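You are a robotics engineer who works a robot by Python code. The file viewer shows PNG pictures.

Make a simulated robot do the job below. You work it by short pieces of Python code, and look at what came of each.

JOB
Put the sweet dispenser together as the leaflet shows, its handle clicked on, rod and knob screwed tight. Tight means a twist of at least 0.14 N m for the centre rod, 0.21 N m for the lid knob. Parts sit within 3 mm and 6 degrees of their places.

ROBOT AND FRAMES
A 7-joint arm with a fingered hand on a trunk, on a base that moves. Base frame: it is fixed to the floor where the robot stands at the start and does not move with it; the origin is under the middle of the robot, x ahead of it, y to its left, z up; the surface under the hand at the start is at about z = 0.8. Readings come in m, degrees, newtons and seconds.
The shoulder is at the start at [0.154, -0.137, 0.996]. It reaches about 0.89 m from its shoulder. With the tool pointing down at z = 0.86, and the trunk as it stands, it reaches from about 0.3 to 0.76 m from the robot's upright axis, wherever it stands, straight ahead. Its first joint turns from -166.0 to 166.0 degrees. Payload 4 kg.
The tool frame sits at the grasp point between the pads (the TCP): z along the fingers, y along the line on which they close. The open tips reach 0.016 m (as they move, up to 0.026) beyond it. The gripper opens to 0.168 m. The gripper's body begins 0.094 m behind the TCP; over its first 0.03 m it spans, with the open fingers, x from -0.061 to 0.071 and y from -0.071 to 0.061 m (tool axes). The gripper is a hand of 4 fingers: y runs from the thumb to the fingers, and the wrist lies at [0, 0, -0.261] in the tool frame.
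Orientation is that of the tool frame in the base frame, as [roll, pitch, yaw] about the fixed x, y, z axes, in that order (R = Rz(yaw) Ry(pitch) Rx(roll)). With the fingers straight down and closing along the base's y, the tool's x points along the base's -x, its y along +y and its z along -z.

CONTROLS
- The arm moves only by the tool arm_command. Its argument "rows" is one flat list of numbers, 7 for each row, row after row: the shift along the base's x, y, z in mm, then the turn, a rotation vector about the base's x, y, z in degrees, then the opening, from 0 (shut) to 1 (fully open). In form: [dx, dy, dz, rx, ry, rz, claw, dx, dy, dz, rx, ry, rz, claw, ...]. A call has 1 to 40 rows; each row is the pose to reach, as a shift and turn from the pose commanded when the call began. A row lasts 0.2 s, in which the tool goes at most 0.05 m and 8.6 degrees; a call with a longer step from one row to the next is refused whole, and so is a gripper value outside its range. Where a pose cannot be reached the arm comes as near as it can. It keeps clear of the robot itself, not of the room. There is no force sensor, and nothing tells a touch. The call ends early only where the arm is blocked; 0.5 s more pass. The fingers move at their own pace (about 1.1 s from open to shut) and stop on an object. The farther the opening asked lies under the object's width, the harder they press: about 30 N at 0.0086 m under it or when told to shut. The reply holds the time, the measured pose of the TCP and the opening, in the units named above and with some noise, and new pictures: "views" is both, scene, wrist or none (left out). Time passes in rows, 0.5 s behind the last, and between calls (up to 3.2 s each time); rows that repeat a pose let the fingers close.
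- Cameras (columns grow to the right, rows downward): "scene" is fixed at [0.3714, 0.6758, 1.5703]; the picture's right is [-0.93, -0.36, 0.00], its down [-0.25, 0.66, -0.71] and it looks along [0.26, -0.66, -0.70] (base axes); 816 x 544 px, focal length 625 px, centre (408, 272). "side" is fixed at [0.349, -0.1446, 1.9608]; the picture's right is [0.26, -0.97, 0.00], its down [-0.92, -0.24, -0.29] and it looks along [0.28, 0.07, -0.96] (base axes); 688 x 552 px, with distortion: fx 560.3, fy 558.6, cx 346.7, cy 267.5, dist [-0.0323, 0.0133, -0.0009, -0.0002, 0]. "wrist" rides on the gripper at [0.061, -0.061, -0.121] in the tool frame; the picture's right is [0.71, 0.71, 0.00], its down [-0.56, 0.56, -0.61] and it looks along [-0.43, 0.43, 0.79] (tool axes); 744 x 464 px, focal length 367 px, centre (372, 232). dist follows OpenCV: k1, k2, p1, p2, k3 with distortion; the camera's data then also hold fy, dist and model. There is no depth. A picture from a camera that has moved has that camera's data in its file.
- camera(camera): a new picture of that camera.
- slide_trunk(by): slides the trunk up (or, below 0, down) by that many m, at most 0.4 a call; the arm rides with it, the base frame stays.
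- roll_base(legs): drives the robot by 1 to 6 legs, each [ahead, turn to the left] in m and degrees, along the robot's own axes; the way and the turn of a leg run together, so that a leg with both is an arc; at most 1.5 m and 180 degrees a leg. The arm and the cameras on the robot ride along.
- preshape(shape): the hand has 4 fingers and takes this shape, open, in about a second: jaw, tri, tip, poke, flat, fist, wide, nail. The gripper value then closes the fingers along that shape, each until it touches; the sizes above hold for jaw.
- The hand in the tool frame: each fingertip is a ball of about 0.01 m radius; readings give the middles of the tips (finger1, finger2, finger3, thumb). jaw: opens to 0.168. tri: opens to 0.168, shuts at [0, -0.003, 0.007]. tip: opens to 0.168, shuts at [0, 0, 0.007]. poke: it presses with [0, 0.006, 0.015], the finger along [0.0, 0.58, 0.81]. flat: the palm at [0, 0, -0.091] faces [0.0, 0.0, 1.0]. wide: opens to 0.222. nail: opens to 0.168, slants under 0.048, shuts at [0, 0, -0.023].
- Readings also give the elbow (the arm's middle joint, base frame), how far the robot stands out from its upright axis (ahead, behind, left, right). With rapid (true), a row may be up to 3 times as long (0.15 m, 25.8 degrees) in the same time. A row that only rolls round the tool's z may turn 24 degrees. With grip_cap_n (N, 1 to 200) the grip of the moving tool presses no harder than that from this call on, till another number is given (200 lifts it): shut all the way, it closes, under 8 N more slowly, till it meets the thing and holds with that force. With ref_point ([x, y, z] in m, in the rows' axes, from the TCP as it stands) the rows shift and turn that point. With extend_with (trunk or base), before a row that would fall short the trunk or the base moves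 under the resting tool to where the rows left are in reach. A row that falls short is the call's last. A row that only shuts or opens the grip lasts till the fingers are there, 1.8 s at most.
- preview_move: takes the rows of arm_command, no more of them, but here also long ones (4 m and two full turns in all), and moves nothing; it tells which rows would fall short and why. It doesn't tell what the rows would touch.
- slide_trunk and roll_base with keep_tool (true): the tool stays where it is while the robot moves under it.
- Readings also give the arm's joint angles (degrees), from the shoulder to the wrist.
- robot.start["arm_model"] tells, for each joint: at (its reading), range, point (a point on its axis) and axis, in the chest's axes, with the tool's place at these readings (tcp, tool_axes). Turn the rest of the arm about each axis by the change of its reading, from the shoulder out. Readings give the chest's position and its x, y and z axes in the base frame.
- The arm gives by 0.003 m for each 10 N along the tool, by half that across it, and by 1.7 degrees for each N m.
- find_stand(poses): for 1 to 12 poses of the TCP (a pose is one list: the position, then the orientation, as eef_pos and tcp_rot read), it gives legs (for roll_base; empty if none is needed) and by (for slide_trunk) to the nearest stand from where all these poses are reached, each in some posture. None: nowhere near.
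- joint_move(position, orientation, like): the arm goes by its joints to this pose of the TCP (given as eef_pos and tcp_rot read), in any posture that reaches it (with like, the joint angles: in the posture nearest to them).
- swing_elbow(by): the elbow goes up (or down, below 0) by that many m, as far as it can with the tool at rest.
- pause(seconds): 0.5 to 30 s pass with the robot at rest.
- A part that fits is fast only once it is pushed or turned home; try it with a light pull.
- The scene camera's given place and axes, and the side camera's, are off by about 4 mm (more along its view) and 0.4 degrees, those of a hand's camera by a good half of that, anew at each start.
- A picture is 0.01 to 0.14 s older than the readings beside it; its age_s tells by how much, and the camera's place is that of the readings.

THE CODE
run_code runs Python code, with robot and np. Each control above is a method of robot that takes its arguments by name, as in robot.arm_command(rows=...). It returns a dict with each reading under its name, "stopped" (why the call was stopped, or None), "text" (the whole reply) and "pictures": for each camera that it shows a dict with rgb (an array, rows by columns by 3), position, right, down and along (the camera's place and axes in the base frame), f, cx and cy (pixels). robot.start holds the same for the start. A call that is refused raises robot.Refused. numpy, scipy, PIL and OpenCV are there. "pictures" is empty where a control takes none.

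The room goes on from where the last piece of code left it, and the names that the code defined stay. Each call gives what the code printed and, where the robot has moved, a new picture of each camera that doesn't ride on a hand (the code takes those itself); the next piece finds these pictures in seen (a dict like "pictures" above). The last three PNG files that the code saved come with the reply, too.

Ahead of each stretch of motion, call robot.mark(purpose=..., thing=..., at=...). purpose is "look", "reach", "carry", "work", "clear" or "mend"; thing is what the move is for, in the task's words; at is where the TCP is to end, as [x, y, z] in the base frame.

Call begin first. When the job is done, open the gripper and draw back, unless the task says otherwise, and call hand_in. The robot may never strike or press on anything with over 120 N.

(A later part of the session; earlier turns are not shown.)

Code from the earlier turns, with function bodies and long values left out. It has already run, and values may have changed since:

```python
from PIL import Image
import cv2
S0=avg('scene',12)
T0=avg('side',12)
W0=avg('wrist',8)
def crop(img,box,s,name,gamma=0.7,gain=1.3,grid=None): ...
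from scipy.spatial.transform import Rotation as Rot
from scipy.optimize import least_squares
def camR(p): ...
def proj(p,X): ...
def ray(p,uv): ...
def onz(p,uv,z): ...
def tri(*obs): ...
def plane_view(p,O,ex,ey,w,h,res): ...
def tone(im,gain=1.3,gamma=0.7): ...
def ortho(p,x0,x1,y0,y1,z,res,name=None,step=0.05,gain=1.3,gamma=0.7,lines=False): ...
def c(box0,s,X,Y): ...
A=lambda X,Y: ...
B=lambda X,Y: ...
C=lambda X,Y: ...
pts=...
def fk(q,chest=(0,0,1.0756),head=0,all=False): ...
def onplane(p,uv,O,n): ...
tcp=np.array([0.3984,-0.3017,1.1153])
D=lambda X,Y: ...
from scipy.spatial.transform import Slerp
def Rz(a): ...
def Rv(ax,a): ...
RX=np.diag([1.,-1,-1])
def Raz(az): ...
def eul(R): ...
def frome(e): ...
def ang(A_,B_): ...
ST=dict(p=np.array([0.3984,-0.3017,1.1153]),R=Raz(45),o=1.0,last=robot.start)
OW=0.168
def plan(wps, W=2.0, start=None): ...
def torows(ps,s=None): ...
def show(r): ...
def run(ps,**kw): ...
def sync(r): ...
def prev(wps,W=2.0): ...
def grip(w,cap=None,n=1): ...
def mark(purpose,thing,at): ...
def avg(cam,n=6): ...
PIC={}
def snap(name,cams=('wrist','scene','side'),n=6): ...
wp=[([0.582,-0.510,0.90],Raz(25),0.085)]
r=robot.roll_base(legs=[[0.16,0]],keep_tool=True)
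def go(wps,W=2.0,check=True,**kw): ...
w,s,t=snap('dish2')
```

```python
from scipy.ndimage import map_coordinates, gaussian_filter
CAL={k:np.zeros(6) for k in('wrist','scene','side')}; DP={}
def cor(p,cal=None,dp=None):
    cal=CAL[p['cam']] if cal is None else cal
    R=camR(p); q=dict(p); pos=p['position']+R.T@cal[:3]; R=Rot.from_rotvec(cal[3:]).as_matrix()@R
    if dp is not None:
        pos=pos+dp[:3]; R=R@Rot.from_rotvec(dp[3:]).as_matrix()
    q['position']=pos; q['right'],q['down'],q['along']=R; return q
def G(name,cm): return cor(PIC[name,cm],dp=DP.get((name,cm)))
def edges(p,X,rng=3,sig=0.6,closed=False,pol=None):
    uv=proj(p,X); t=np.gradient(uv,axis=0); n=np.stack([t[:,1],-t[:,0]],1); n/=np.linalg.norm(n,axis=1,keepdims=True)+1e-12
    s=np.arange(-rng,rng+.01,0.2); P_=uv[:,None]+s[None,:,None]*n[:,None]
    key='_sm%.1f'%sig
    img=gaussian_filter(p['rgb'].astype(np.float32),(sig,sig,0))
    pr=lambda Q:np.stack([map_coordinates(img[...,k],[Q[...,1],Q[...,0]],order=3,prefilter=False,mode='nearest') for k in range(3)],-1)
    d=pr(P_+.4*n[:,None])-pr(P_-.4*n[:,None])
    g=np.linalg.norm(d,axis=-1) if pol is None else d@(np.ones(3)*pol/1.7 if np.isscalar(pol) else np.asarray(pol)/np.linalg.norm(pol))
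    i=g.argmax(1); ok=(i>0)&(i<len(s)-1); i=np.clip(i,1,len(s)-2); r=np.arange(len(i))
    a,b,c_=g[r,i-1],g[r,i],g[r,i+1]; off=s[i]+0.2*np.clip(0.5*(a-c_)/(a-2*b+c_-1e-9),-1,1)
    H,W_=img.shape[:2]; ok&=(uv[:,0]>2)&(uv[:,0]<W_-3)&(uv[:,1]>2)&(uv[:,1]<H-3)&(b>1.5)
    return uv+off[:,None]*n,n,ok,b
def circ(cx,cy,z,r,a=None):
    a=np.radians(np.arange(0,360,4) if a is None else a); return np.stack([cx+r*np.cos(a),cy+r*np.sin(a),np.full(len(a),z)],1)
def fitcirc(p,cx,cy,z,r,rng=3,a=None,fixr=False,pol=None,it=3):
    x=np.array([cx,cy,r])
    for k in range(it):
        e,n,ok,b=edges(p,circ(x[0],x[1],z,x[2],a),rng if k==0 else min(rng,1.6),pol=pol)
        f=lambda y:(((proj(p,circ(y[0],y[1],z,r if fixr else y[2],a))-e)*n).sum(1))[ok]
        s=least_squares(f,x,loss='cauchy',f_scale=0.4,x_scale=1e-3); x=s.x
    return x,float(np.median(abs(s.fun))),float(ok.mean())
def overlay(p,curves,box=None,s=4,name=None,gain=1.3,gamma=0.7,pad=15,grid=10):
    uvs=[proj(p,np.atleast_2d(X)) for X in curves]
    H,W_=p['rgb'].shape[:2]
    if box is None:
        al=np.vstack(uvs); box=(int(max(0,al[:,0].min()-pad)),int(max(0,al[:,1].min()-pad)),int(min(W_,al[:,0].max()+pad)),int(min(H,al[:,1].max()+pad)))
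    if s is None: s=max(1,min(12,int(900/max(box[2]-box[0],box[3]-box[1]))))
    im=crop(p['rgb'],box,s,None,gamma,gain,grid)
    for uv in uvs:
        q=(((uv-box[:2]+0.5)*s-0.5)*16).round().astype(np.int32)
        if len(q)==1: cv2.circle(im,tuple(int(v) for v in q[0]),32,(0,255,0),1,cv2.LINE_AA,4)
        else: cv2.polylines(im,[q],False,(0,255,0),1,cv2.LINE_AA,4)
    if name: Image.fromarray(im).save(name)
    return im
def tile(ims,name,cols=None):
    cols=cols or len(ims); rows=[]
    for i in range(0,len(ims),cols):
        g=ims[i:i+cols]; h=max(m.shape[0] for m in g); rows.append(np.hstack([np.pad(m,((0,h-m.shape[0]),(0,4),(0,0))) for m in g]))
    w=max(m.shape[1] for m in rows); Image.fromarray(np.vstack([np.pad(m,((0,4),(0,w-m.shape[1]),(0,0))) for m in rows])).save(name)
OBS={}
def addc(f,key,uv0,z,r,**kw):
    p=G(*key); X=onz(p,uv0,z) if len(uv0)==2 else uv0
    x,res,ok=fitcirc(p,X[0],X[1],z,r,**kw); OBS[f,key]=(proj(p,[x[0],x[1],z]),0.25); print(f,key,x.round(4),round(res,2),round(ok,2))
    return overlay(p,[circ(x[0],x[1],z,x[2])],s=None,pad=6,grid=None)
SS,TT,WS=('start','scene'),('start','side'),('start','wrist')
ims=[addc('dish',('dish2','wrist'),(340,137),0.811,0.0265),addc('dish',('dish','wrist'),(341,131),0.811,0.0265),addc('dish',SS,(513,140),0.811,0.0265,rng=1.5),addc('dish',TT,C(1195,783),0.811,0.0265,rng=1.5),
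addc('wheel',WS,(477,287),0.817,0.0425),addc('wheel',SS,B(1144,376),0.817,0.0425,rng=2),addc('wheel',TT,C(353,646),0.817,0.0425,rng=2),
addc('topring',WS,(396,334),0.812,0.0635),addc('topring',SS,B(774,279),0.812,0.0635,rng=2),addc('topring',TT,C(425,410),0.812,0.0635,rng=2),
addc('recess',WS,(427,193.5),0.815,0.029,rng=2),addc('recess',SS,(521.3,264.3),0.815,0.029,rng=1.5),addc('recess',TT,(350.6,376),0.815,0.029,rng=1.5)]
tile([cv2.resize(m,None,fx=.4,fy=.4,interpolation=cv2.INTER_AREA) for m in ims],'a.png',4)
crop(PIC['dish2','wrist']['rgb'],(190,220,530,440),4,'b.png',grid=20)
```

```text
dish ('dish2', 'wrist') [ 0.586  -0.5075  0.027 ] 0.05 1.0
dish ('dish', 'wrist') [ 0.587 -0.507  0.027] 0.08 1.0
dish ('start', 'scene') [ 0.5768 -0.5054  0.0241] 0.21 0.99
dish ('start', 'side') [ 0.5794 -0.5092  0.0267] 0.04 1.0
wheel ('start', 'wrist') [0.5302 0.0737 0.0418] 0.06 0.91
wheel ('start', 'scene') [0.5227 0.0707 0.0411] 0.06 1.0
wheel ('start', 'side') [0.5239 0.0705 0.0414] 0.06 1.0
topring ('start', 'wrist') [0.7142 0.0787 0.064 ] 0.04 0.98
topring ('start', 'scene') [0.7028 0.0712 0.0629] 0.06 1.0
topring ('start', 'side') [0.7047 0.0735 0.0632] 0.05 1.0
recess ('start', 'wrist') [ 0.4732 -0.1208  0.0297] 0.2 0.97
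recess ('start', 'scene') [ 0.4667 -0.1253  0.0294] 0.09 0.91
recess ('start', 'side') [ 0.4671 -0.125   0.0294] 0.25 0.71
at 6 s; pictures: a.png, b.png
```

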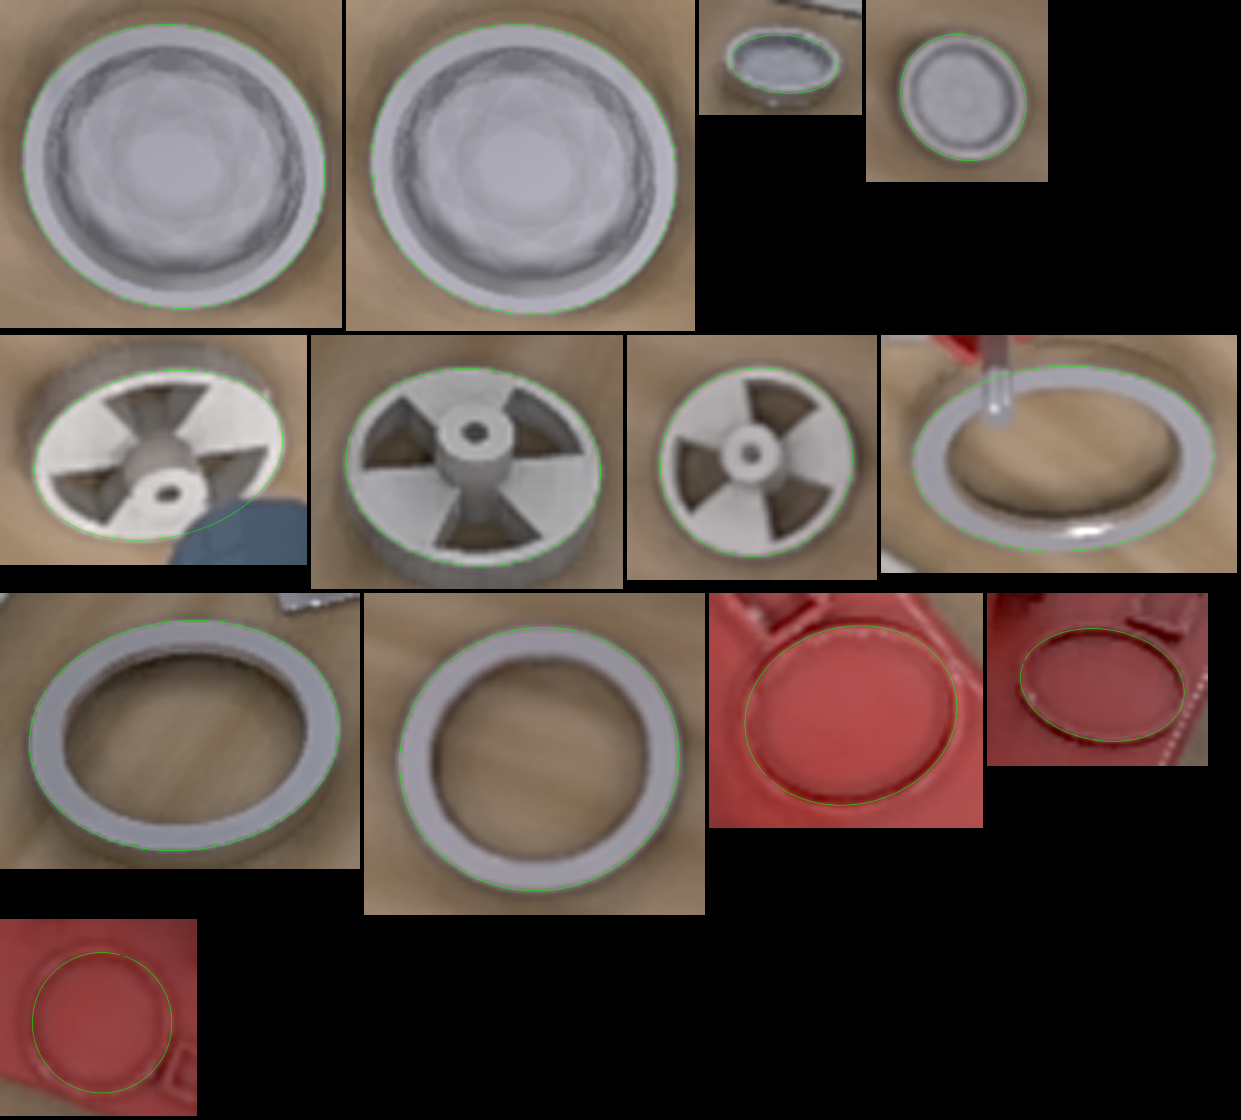

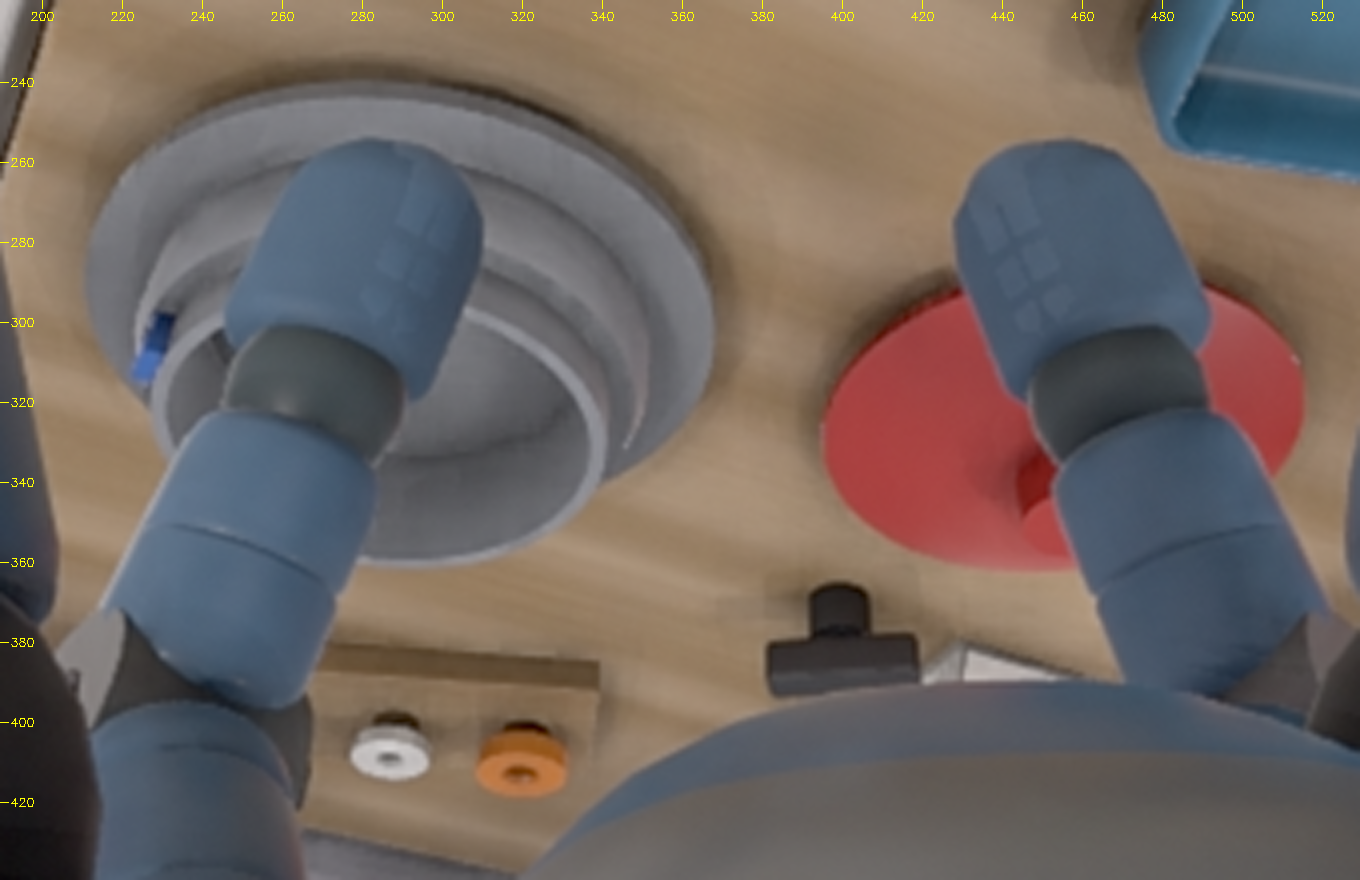

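```python
CF={};CO={};PF={};PO={}
AA=np.arange(0,360,6.)
def addc(f,key,uv0,z,r,a=None,sig=0.5,**kw):
    p=G(*key); X=onz(p,uv0,z) if len(uv0)==2 else uv0; a=AA if a is None else np.asarray(a,float)
    x,res,ok=fitcirc(p,X[0],X[1],z,r,a=a,**kw)
    Xc=circ(x[0],x[1],z,x[2],a); e,n,ok,b=edges(p,Xc,1.2,pol=kw.get('pol')); ok&=abs(((proj(p,Xc)-e)*n).sum(1))<0.5
    CF.setdefault(f,np.array([x[0],x[1],z,x[2]])); CO[f,key]=(a[ok],e[ok],n[ok],sig*np.sqrt(max(1,ok.sum()/12)))
    print(f,key,x.round(4),round(res,2),int(ok.sum()))
    m=overlay(p,[circ(x[0],x[1],z,x[2])],s=None,pad=6,grid=None); k=300/max(m.shape); return cv2.resize(m,None,fx=k,fy=k,interpolation=cv2.INTER_AREA)
def addp(f,key,uv,sig=0.6):
    PO[f,key]=(np.array(uv,float),sig)
    ob=[(G(*k),v[0]) for (g,k),v in PO.items() if g==f]
    if len(ob)>=2 and f not in KNOWN: PF[f]=tri(*ob)[0]
KNOWN={}
def bundle(verbose=True):
    keys=sorted({k for f,k in list(CO)+list(PO) if k[1]=='wrist'}); cf=list(CF); pf=list(PF)
    x0=np.concatenate([CAL['wrist'],CAL['scene'],CAL['side']]+[DP.get(k,np.zeros(6)) for k in keys]+[CF[f] for f in cf]+[PF[f] for f in pf])
    allk={k for f,k in list(CO)+list(PO)}
    def un(x):
        cal=dict(wrist=x[:6],scene=x[6:12],side=x[12:18]);i=18;dp={};c_={};p_={}
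        for k in keys: dp[k]=x[i:i+6];i+=6
        for f in cf: c_[f]=x[i:i+4];i+=4
        for f in pf: p_[f]=x[i:i+3];i+=3
        return cal,dp,c_,p_
    sw=np.array([.0015,.0015,.0025]+[np.radians(.2)]*3); sf=np.array([.003,.003,.005]+[np.radians(.3)]*3); sd=np.array([.0003]*3+[np.radians(.08)]*3)
    def res(x,det=False):
        cal,dp,c_,p_=un(x); cams={k:cor(PIC[k],cal[k[1]],dp.get(k)) for k in allk}; out={}
        for (f,k),(a,e,n,s) in CO.items(): out[f,k]=((proj(cams[k],circ(*c_[f],a))-e)*n).sum(1)/(s*0.5)
        for (f,k),(uv,s) in PO.items():
            if f in KNOWN: out[f,k]=(proj(cams[k],KNOWN[f])-uv)/s
            elif f in p_: out[f,k]=(proj(cams[k],p_[f])-uv)/s
        if det: return out
        return np.concatenate(list(out.values())+[cal['wrist']/sw,cal['scene']/sf,cal['side']/sf]+[dp[k]/sd for k in keys])
    s=least_squares(res,x0,x_scale=1e-3,loss='soft_l1',f_scale=1.5)
    cal,dp,c_,p_=un(s.x); CAL.update(cal);DP.update(dp);CF.update(c_);PF.update(p_)
    sd_=np.sqrt(np.diag(np.linalg.pinv(s.jac.T@s.jac)))
    for i,k in enumerate(('wrist','scene','side')): print(k,(cal[k][:3]*1000).round(1),np.degrees(cal[k][3:]).round(2),'sd',(sd_[6*i:6*i+3]*1000).round(1))
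    if verbose:
        for f in cf: print(f,CF[f].round(4))
        for f in pf: print(f,PF[f].round(4))
    print('bad',[(k,round(float(np.sqrt((v**2).mean())),1)) for k,v in res(s.x,True).items() if np.sqrt((v**2).mean())>1.5])
D2,D1=('dish2','wrist'),('dish','wrist')
ims=[addc('dish',D2,(340,137),0.811,0.0265),addc('dish',D1,(341,131),0.811,0.0265),addc('dish',SS,(512.8,139.6),0.811,0.027,rng=1.0,fixr=True),addc('dish',TT,C(1195,783),0.811,0.0265,rng=1.5),
addc('wheel',WS,(477,287),0.817,0.0425),addc('wheel',SS,B(1144,376),0.817,0.0425,rng=2),addc('wheel',TT,C(353,646),0.817,0.0425,rng=2),
addc('topring',WS,(396,334),0.812,0.0635),addc('topring',SS,B(774,279),0.812,0.0635,rng=2),addc('topring',TT,C(425,410),0.812,0.0635,rng=2),
addc('gasket',SS,B(865,708),0.804,0.064,rng=1.5),addc('gasket',TT,C(122,509),0.804,0.064,rng=1.5),
addc('lid',SS,A(368,531),0.804,0.0575,rng=2),addc('lid',TT,C(980,546),0.804,0.0575,rng=2),addc('lid',WS,(195,203.5),0.804,0.0575,rng=3),addc('lid',D2,(455,322),0.804,0.0575,rng=4),
addc('hoprim',SS,A(410,320),0.84,0.0455,rng=1.5),addc('hoprim',TT,C(1216,549),0.84,0.0455,rng=1.5)]
tile(ims,'a.png',5)
Wc=lambda X,Y:c((290,120),5,X,Y); Sc=lambda X,Y:c((420,160),7,X,Y); Tc=lambda X,Y:c((295,290),9,X,Y); Dc=lambda X,Y:c((190,220),4,X,Y)
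for f,ob in dict(spindle=[(WS,Wc(457,1020)),(SS,Sc(459,86)),(TT,Tc(660,284))],
  wallBR=[(WS,Wc(181,775)),(SS,Sc(333,163)),(TT,Tc(928,214))],wallBL=[(WS,Wc(430,972)),(SS,Sc(183,380)),(TT,Tc(513,76))],
  wallFR=[(WS,Wc(487,580)),(SS,Sc(692,265))],wallFL=[(WS,Wc(722,804)),(SS,Sc(558,492))],
  wheeltop=[(WS,Wc(945,880)),(SS,B(1145,351)),(TT,C(350,641))],washer=[(D2,Dc(390,758)),(SS,A(96,341)),(TT,C(1169,322))],orange=[(D2,Dc(522,774)),(SS,A(93,374)),(TT,C(1118,323))],
  lidtop=[(SS,A(368,492)),(TT,C(987,535))]).items():
    for k,uv in ob: addp(f,k,uv)
for f in ('leafBL','leafBR','leafTL','leafTR','gold1','gold2','gold3','gold4','rodtop'):
    addp(f,SS,pts[f][0],0.8);addp(f,TT,pts[f][1],0.8)
bundle()
r=ST['last']; tp=np.array(r['eef_pos'])+np.array(r['fingertips'])@frome(r['tcp_rot']).T
sph=lambda p,X,rad:(lambda d:[X+rad*(np.cos(a)*np.cross(d,[0,0.6,.8])/np.linalg.norm(np.cross(d,[0,0.6,.8]))+np.sin(a)*np.cross(d,np.cross(d,[0,0.6,.8]))/np.linalg.norm(np.cross(d,[0,0.6,.8]))) for a in np.linspace(0,2*np.pi,40)])((X-p['position'])/np.linalg.norm(X-p['position']))
def tipsw(r=None):
    r=r or ST['last']; return np.array(r['eef_pos'])+np.array(r['fingertips'])@frome(r['tcp_rot']).T
p=G('dish2','wrist'); overlay(p,[np.array(sph(p,X,0.01)) for X in tp],s=3,name='b.png')
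p=G('dish2','scene'); overlay(p,[np.array(sph(p,X,0.01)) for X in tp],s=10,name='c.png')
```

```text
dish ('dish2', 'wrist') [ 0.586  -0.5075  0.027 ] 0.05 60
dish ('dish', 'wrist') [ 0.587 -0.507  0.027] 0.06 60
dish ('start', 'scene') [ 0.5784 -0.5094  0.027 ] 0.14 52
dish ('start', 'side') [ 0.5794 -0.5092  0.0267] 0.04 60
wheel ('start', 'wrist') [0.5302 0.0737 0.0418] 0.06 55
wheel ('start', 'scene') [0.5227 0.0707 0.0411] 0.06 60
wheel ('start', 'side') [0.5239 0.0705 0.0414] 0.05 60
topring ('start', 'wrist') [0.7142 0.0787 0.064 ] 0.05 58
topring ('start', 'scene') [0.7028 0.0712 0.0629] 0.06 60
topring ('start', 'side') [0.7047 0.0735 0.0632] 0.05 60
gasket ('start', 'scene') [0.5766 0.2609 0.065 ] 0.34 44
gasket ('start', 'side') [0.5781 0.2627 0.0652] 0.15 59
lid ('start', 'scene') [ 0.7085 -0.3407  0.0569] 0.1 54
lid ('start', 'side') [ 0.7101 -0.336   0.057 ] 0.1 57
lid ('start', 'wrist') [ 0.7209 -0.3354  0.0581] 0.1 40
lid ('dish2', 'wrist') [ 0.7135 -0.329   0.0572] 0.48 9
hoprim ('start', 'scene') [ 0.7366 -0.4864  0.0452] 0.19 35
hoprim ('start', 'side') [ 0.7379 -0.4858  0.0443] 0.25 45
wrist [-1.2 -0.1  3.2] [-0.09 -0.15 -0.24] sd [1.4 1.4 2.4]
scene [ 0.7 -2.  -7.5] [0.19 0.42 0.22] sd [2.6 2.7 3.9]
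side [-0.6 -1.7 -0.3] [-0.16  0.09  0.41] sd [2.3 2.5 3.2]
dish [ 0.5875 -0.5071  0.8095  0.0268]
wheel [0.5273 0.0737 0.8157 0.0415]
topring [0.7081 0.0772 0.8126 0.0632]
gasket [0.5801 0.266  0.8038 0.0654]
lid [ 0.7156 -0.3325  0.8058  0.0571]
hoprim [ 0.7461 -0.4829  0.8387  0.0448]
spindle [ 0.5548 -0.1289  0.9849]
wallBR [ 0.5968 -0.1787  0.9171]
wallBL [ 0.604  -0.0856  0.9175]
wallFR [ 0.503  -0.1711  0.9179]
wallFL [ 0.5108 -0.0795  0.9168]
wheeltop [0.5275 0.0737 0.8315]
washer [ 0.9169 -0.4362  0.8204]
orange [ 0.9034 -0.4     0.8238]
lidtop [ 0.7159 -0.3316  0.8308]
leafBL [0.8204 0.1232 0.804 ]
leafBR [ 0.8124 -0.2987  0.8014]
leafTL [0.9706 0.1202 1.0644]
leafTR [ 0.9634 -0.3003  1.0625]
gold1 [0.4907 0.254  0.8028]
gold2 [0.4465 0.2581 0.8043]
gold3 [0.4411 0.1843 0.8022]
gold4 [0.4843 0.1818 0.8026]
rodtop [ 0.9383 -0.5032  0.9371]
bad [(('washer', ('dish2', 'wrist')), 1.5), (('washer', ('start', 'scene')), 2.7), (('washer', ('start', 'side')), 3.1), (('orange', ('start', 'scene')), 3.1), (('orange', ('start', 'side')), 3.3)]
at 6 s; pictures: a.png, b.png, c.png
```

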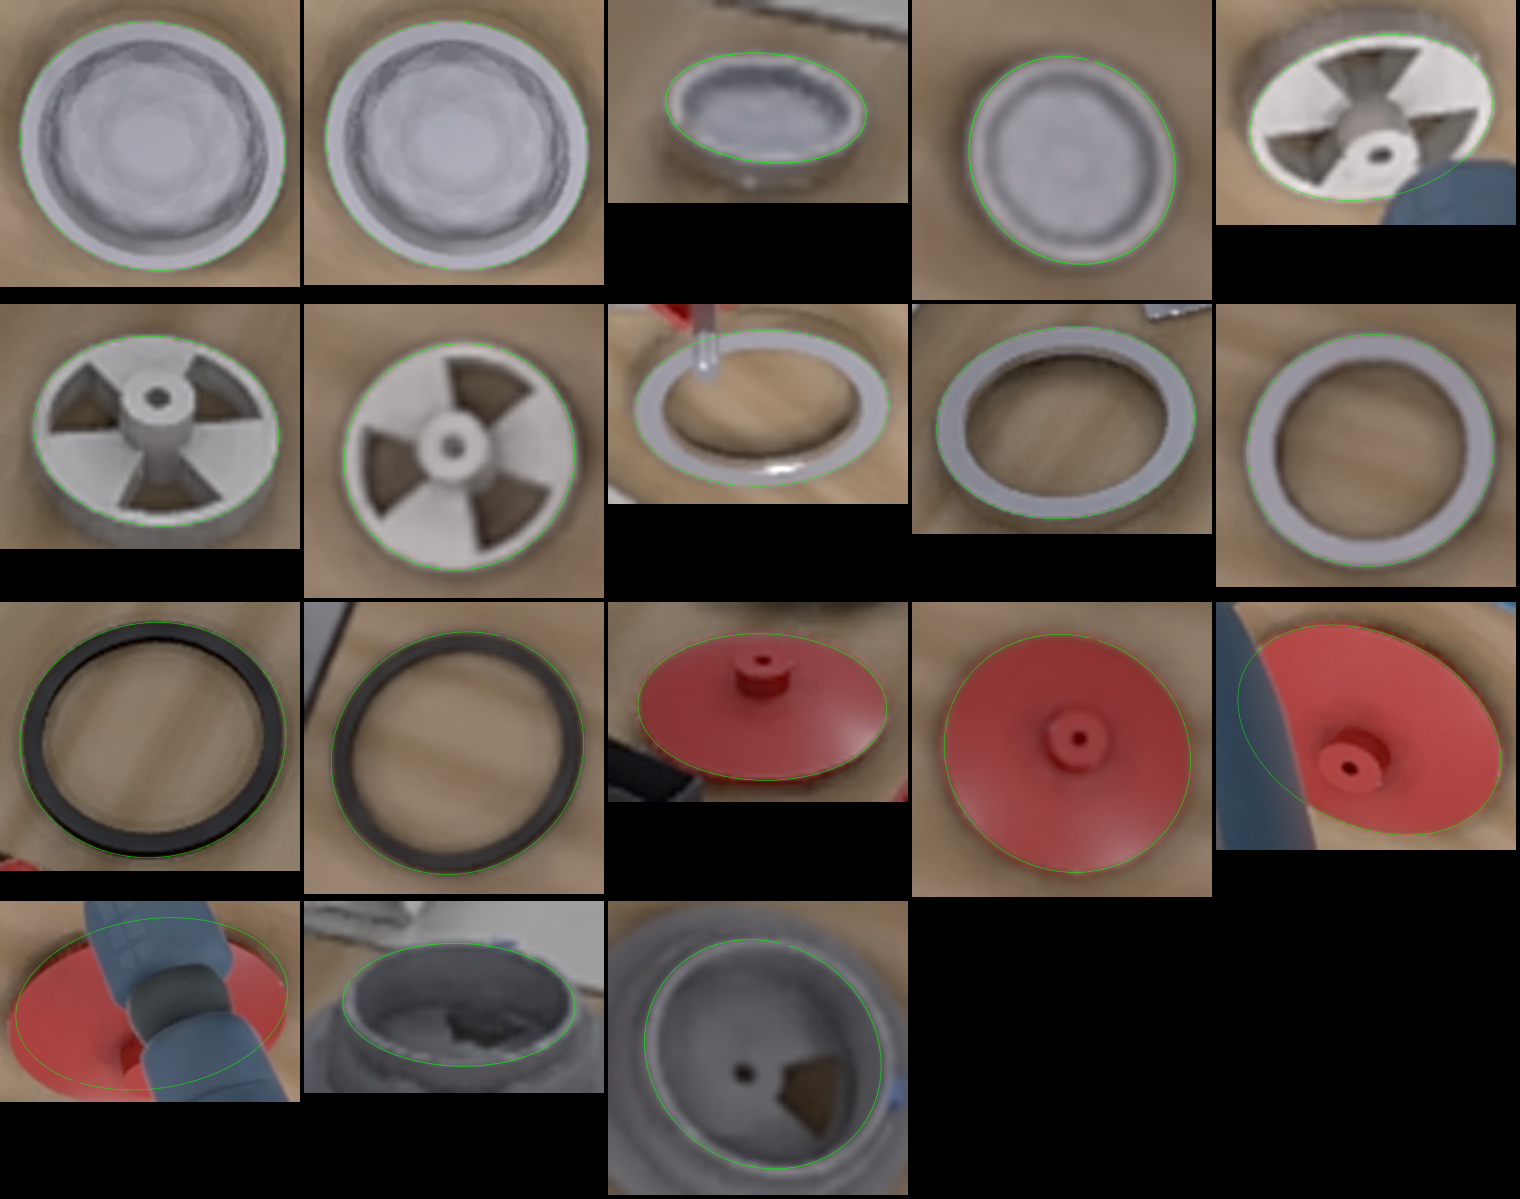

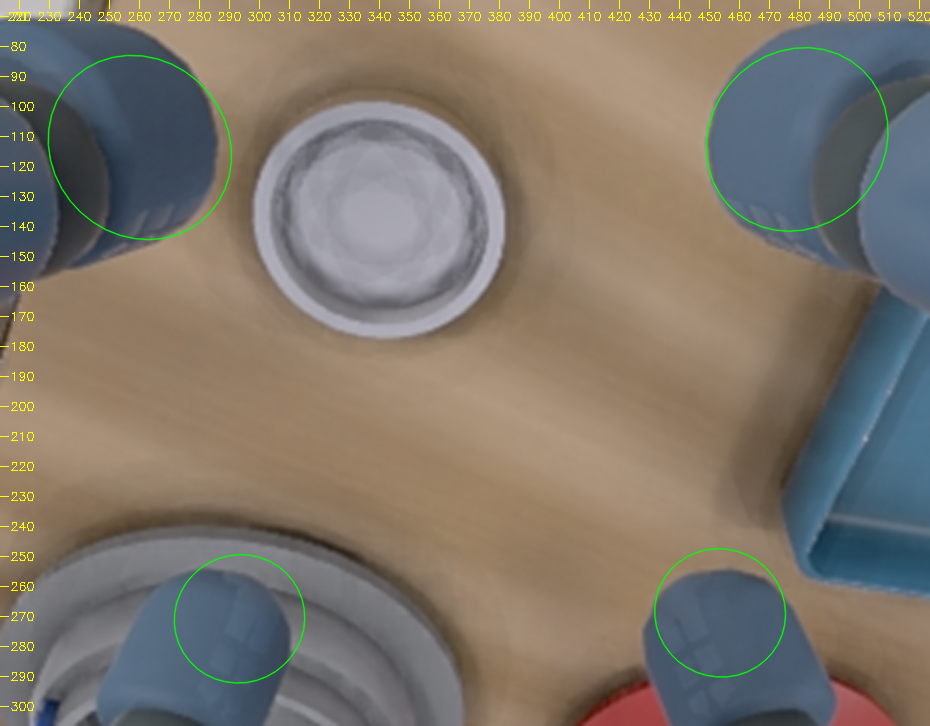

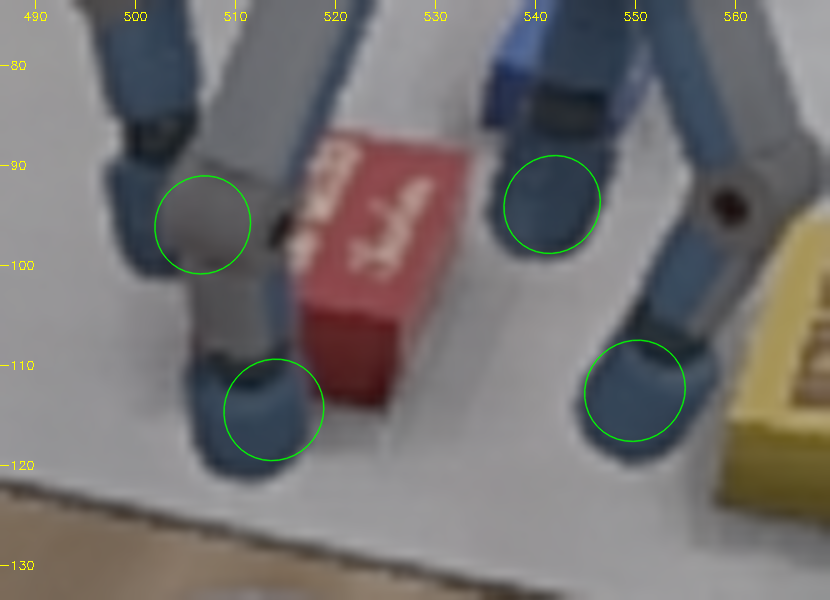

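```python
CO.pop(('lid',D2))
mark('reach','dish',[0.587,-0.507,0.8165])
r=go([([0.587,-0.507,0.85],Raz(25),0.075),([0.587,-0.507,0.8165],None,0.075,0.4)]); print(r['fingertips'])
w,=snap('dish3',('wrist',))
r=grip(0,cap=8)
w,s,t=snap('dish4')
tile([crop(PIC['dish3','wrist']['rgb'],(200,40,540,320),2,None),crop(w['rgb'],(200,40,540,320),2,None)],'a.png')
crop(s['rgb'],(480,90,560,160),10,'b.png',grid=10)
```

```text
t 7.7 pos [0.5867, -0.509, 0.8183] rot [-179.9, 0.2, 160.1] open 0.0736 q [90.9, -48.5, 57.0, 62.8, 0.1, 60.0, -112.7] stopped None err mm [-0.3 -2.   1.8] deg 0.24
[[0.0472, 0.0002, 0.0073], [0.0002, 0.0473, 0.0071], [-0.0467, -0.0008, 0.007], [0.0001, -0.0471, 0.0075]]
t 8.4 pos [0.5871, -0.5086, 0.8185] rot [-179.8, 0.2, 160.1] open 0.0567 q [90.9, -48.6, 56.9, 62.9, 0.2, 60.0, -112.7] stopped None err mm [ 0.1 -1.6  2. ] deg 0.3
tips [[0.0402, -0.0005, 0.0066], [0.0001, 0.0404, 0.007], [-0.0383, -0.0001, 0.0073], [0.0003, -0.0382, 0.0065]]
at 8 s; pictures: scene, side, a.png, b.png
```

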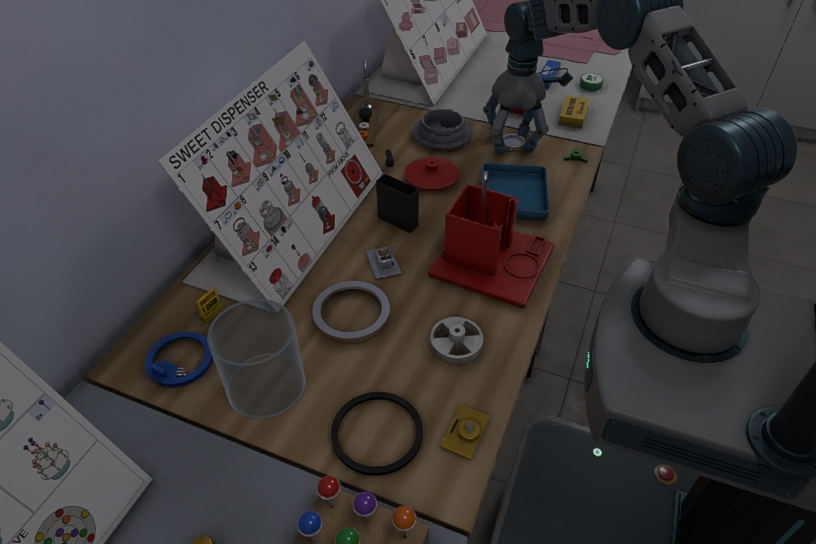

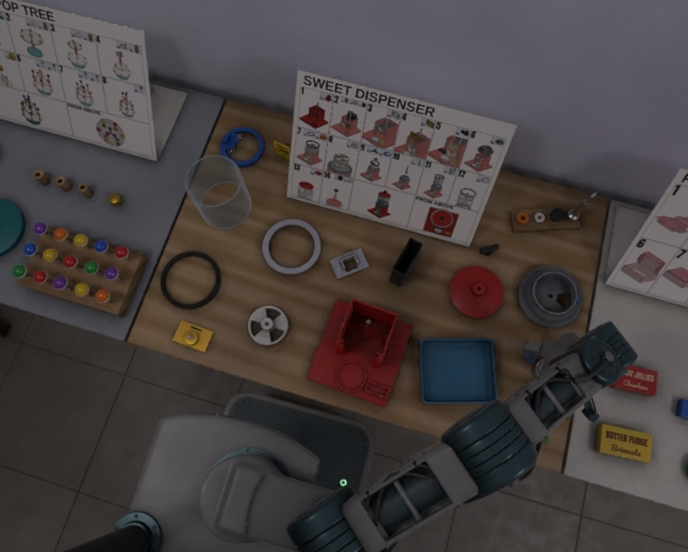

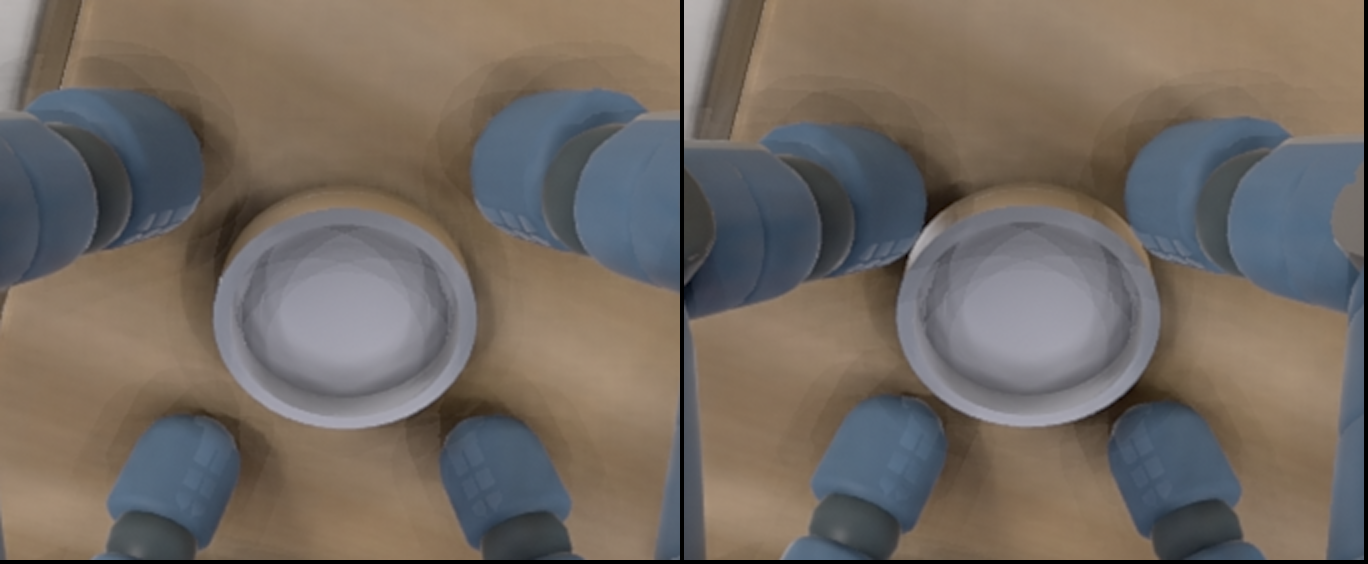

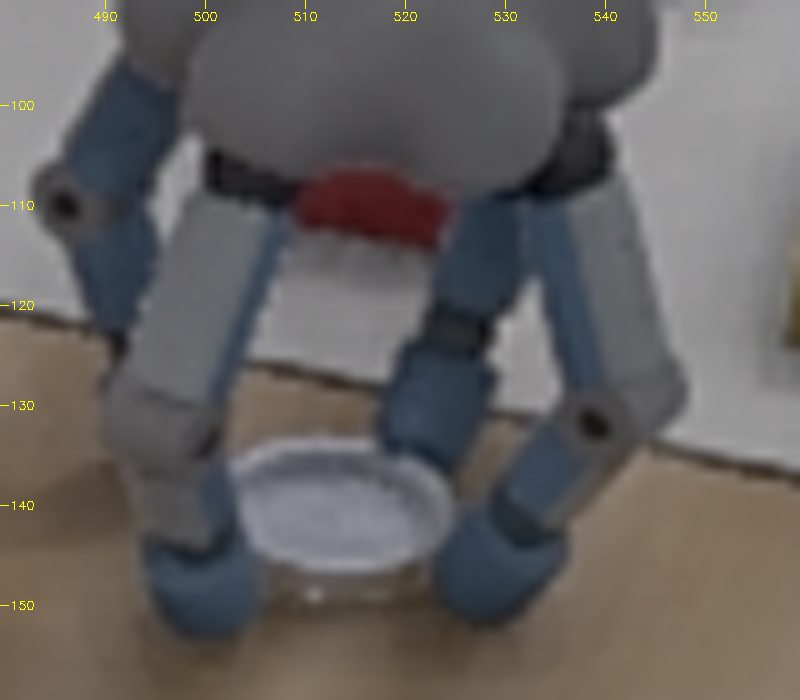

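```python
w,=snap('dish5',('wrist',),3)
mark('carry','dish',[0.472,-0.122,0.832])
p0=ST['p'].copy()
r=run([(p0+[0,0,dz],ST['R'],0) for dz in (0.001,0.0015,0.002,0.005,0.012,0.022,0.03)]); print(r['fingertips'])
w2,s,t=snap('dish6')
tile([crop(w['rgb'],(200,40,540,320),2,None),crop(w2['rgb'],(200,40,540,320),2,None)],'a.png')
crop(s['rgb'],(480,80,560,160),10,'b.png',grid=10)
```

```text
t 10.5 pos [0.5872, -0.5071, 0.8456] rot [-179.9, 0.2, 160.1] open 0.0439 q [92.1, -50.1, 54.6, 61.5, 0.1, 63.6, -112.3] stopped None err mm [ 0.2 -0.1 -0.9] deg 0.24
[[0.0332, -0.0002, 0.007], [0.0001, 0.0341, 0.0067], [-0.0318, -0.0004, 0.0069], [-0.0001, -0.0311, 0.0071]]
at 11 s; pictures: scene, side, a.png, b.png
```

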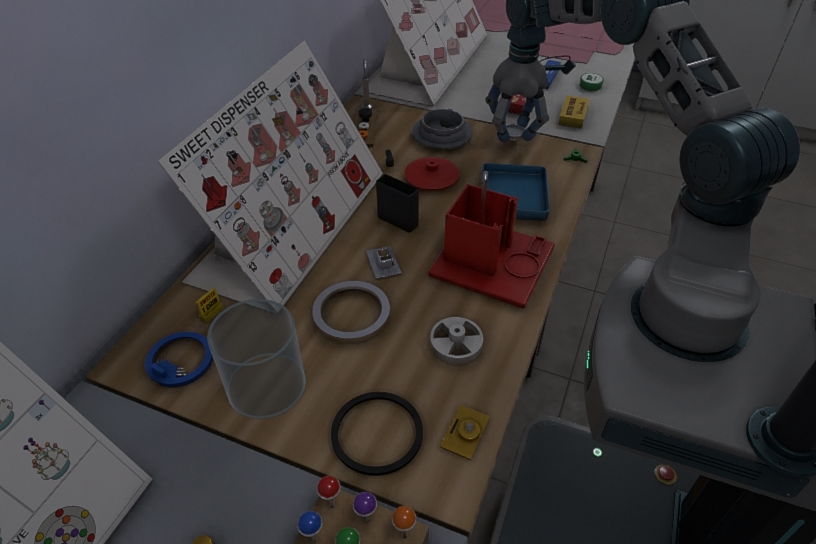

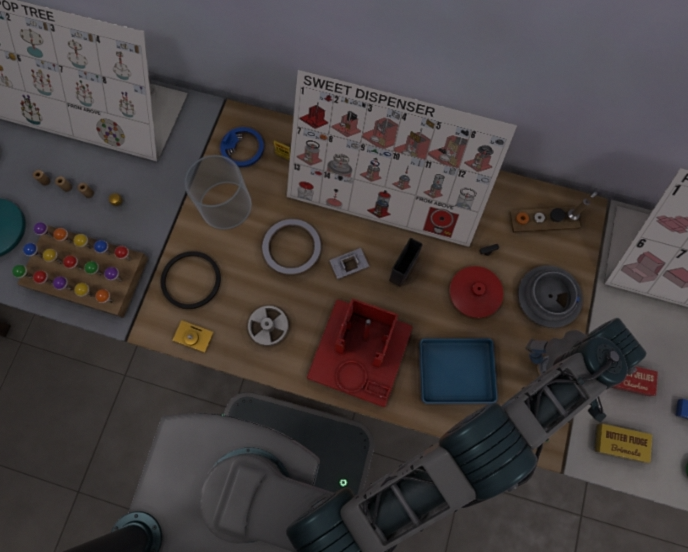

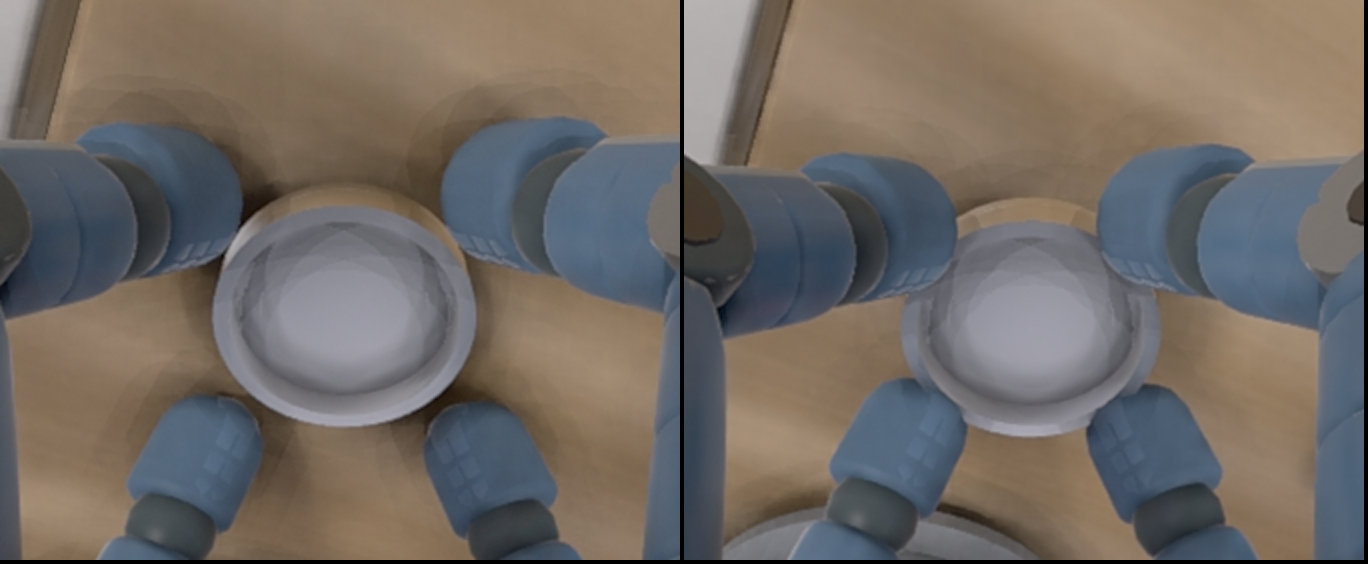

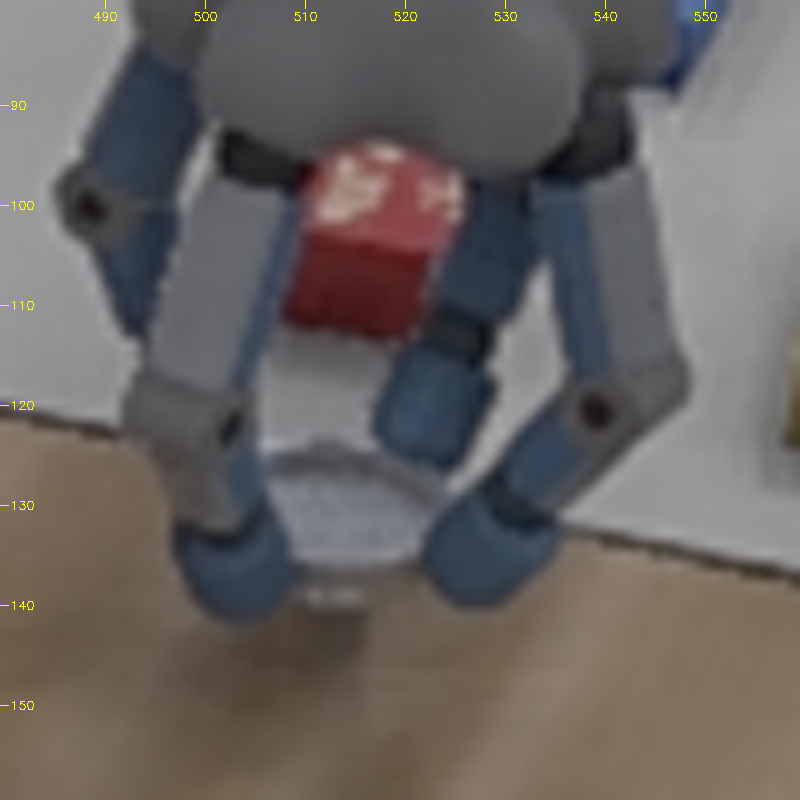

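```python
D3=('dish3','wrist')
ims=[addc('dish',D3,(372.5,198.5),0.8095,0.0268)]
bundle(False); print(CF['dish'])
def fitcirc3(p,X,r,a=None,rng=3,pol=None,n0=(0,0,1),tilt=False,fixz=False):
    a=AA if a is None else np.asarray(a,float); x=np.array(list(X)+[0,0.])
    def cv(x):
        return np.asarray(x[:3])+Rot.from_rotvec([x[3],x[4],0]).apply(circ(0,0,0,r,a))
    for k in range(3):
        e,n,ok,b=edges(p,cv(x),rng if k==0 else 1.6,pol=pol)
        f=lambda y:np.r_[(((proj(p,cv(y))-e)*n).sum(1))[ok],y[3:]*(1 if tilt else 1e4),(y[2]-X[2])*(1e5 if fixz else 0)]
        s=least_squares(f,x,loss='cauchy',f_scale=0.4,x_scale=1e-3);x=s.x
    return x,cv(x),float(np.median(abs(s.fun))),int(ok.sum())
def pose(r=None):
    r=r or ST['last']; return np.array(r['eef_pos']),frome(r['tcp_rot'])
def toolpose(key):
    p=PIC[key]; R=camR(p); Rc=np.array([[0.7071,0.7071,0],[-0.5585,0.5585,-0.6133],[-0.4337,0.4337,0.7899]]); Rt=R.T@Rc
    return p['position']-Rt@np.array([0.0604,-0.0601,-0.1212]),Rt
p=G('dish6','wrist'); P_,R_=pose()
X0=onz(p,(373.5,204.5),P_[2]-0.011)
x,cv_,res,n=fitcirc3(p,X0,0.0268,rng=3); print(x,res,n,'in tool',R_.T@(x[:3]-P_))
print('before: in tool',toolpose(D3)[1].T@(CF['dish'][:3]-toolpose(D3)[0]))
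ims.append(overlay(p,[cv_],s=5)); tile(ims,'a.png')
```

```text
dish ('dish3', 'wrist') [ 0.5857 -0.5091  0.0272] 0.31 29
wrist [-0.1 -0.   1.9] [-0.21 -0.03  0.07] sd [1.3 1.3 2.2]
scene [ 0.8 -5.4 -1.4] [ 0.09  0.29 -0.06] sd [2.4 3.1 3.2]
side [ 0.7 -1.2  2.4] [-0.13 -0.03  0.15] sd [2.3 2.4 2.8]
bad []
[ 0.58432887 -0.50833521  0.81342949  0.02646541]
[ 5.87908332e-01 -5.05209231e-01  8.36270488e-01  1.46478388e-07
 -1.53474326e-07] 0.27707017252598143 27 in tool [1.01090776e-05 2.03524986e-03 9.32599536e-03]
before: in tool [ 0.00224932 -0.00155311  0.00573122]
at 11 s; pictures: a.png
```

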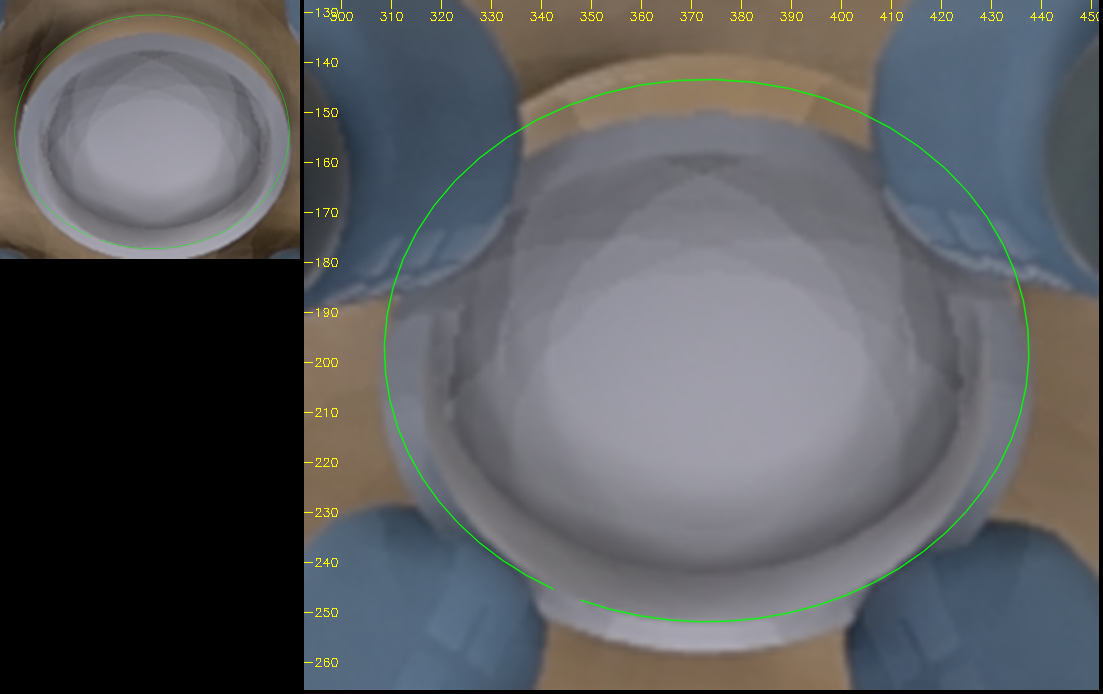

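```python
def ic(p,uvs,z):
    X=onz(p,np.array(uvs,float),z); A_=np.c_[2*X[:,:2],np.ones(len(X))]; s=np.linalg.lstsq(A_,(X[:,:2]**2).sum(1),rcond=None)[0]
    return np.array([s[0],s[1],z]),float(np.sqrt(s[2]+s[0]**2+s[1]**2))
X0,r0=ic(G(*D3),[(307,198),(438,198),(372,143.5),(372,254)],0.8105)
ims=[addc('dish',D3,X0,0.8105,r0,rng=2)]
bundle(False); print(CF['dish'])
p=G('dish6','wrist')
X0,r0=ic(p,[(308,202),(438,202),(373,149.5),(373,258.5)],P_[2]-0.011); print(X0,r0)
x,cv_,res,n=fitcirc3(p,X0,CF['dish'][3],rng=2); print(x,res,n,'in tool',R_.T@(x[:3]-P_))
print('before: in tool',toolpose(D3)[1].T@(CF['dish'][:3]-toolpose(D3)[0]))
ims.append(overlay(p,[cv_],s=5)); tile(ims,'a.png')
```

```text
dish ('dish3', 'wrist') [ 0.5891 -0.5057  0.0273] 0.11 57
wrist [-0.4 -0.2  1.9] [-0.02 -0.03  0.15] sd [1.3 1.3 2.2]
scene [ 1.3 -5.8 -1.7] [ 0.06  0.36 -0.11] sd [2.5 3.2 3.2]
side [ 1.  -0.9  1.7] [-0.19 -0.02  0.16] sd [2.3 2.4 2.7]
bad []
[ 0.58526996 -0.50811007  0.81462931  0.02639415]
[ 0.59249837 -0.50340176  0.8346    ] 0.027948939409053634
[ 5.92588837e-01 -5.03232129e-01  8.34814381e-01 -1.25237801e-08
  5.94506901e-08] 0.47925732529397025 12 in tool [-0.00371284  0.00549     0.01078908]
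before: in tool [ 0.00143597 -0.00102248  0.00453423]
at 11 s; pictures: a.png
```

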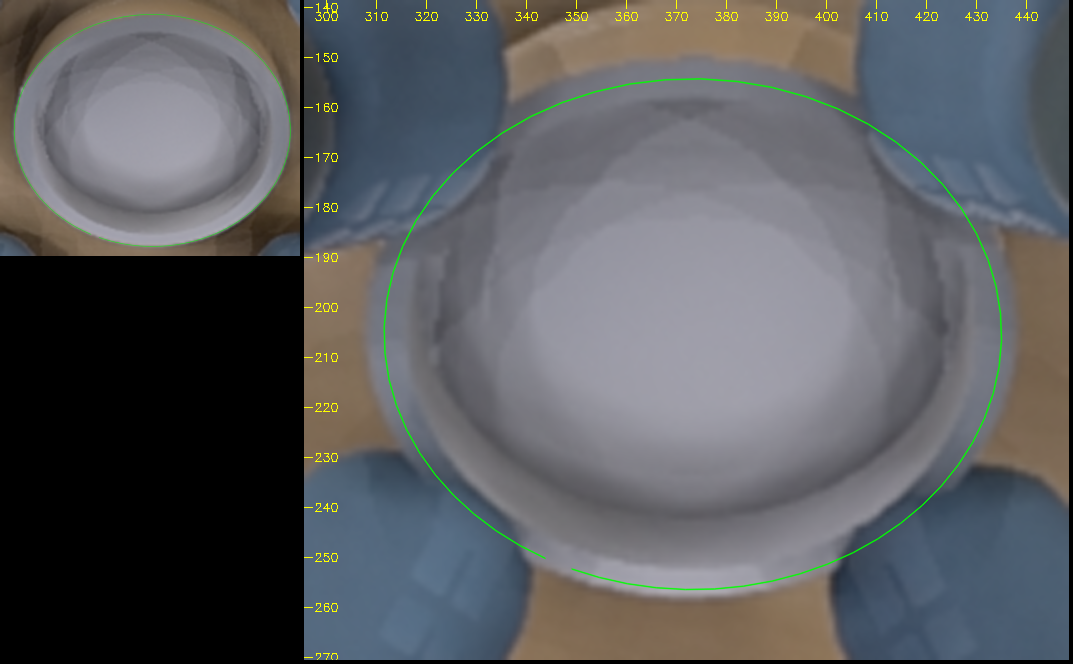

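```python
def finger_pt(key,uv,i,off=0.0):
    Pt,Rt=toolpose((key,'wrist')); p=G(key,'scene'); a=np.radians([0,90,180,270][i]); u=Rt@[np.cos(a),np.sin(a),0]; n=Rt@[-np.sin(a),np.cos(a),0]
    if n@(p['position']-Pt)<0:n=-n
    X=onplane(p,uv,Pt+n*off,n)-Pt; return round(X@u,4),round(X@Rt[:,2],4)
print(finger_pt('start',D(222,113),2,.01),finger_pt('start',D(639,175),0,.01),finger_pt('start',D(325,10),2),finger_pt('start',D(592,35),0))
print(finger_pt('dish6',c((480,80),10,88,208),2,.01),finger_pt('dish6',c((480,80),10,596,411),0,.01),finger_pt('dish6',c((480,80),10,575,160),0),finger_pt('dish6',c((480,80),10,520,500),0))
mark('carry','dish',[0.472,-0.122,0.834])
r=go([([0.55,-0.40,0.93],None),([0.468,-0.20,0.945],None),([0.470,-0.122,0.94],None,None,0.6)],grip_cap_n=5); print(r['fingertips'])
w,s,t=snap('dish7')
crop(w['rgb'],(150,0,600,440),3,'a.png',grid=20)
```

```text
(np.float64(0.0761), np.float64(-0.0535)) (np.float64(0.0756), np.float64(-0.0535)) (np.float64(0.0471), np.float64(-0.0924)) (np.float64(0.0465), np.float64(-0.0963))
(np.float64(0.0639), np.float64(-0.0465)) (np.float64(0.0637), np.float64(-0.0479)) (np.float64(0.0445), np.float64(-0.0933)) (np.float64(0.0444), np.float64(-0.0141))
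t 13.7 pos [0.4719, -0.1198, 0.9387] rot [-179.8, 0.2, 160.1] open 0.0455 q [108.7, -116.0, 4.0, 121.2, 0.5, 54.8, -63.3] stopped None err mm [ 1.9  2.2 -1.3] deg 0.3
[[0.0322, 0.0, 0.0059], [0.0, 0.0341, 0.0065], [-0.0322, 0.0, 0.0059], [-0.0001, -0.0311, 0.0071]]
at 14 s; pictures: scene, side, a.png
```

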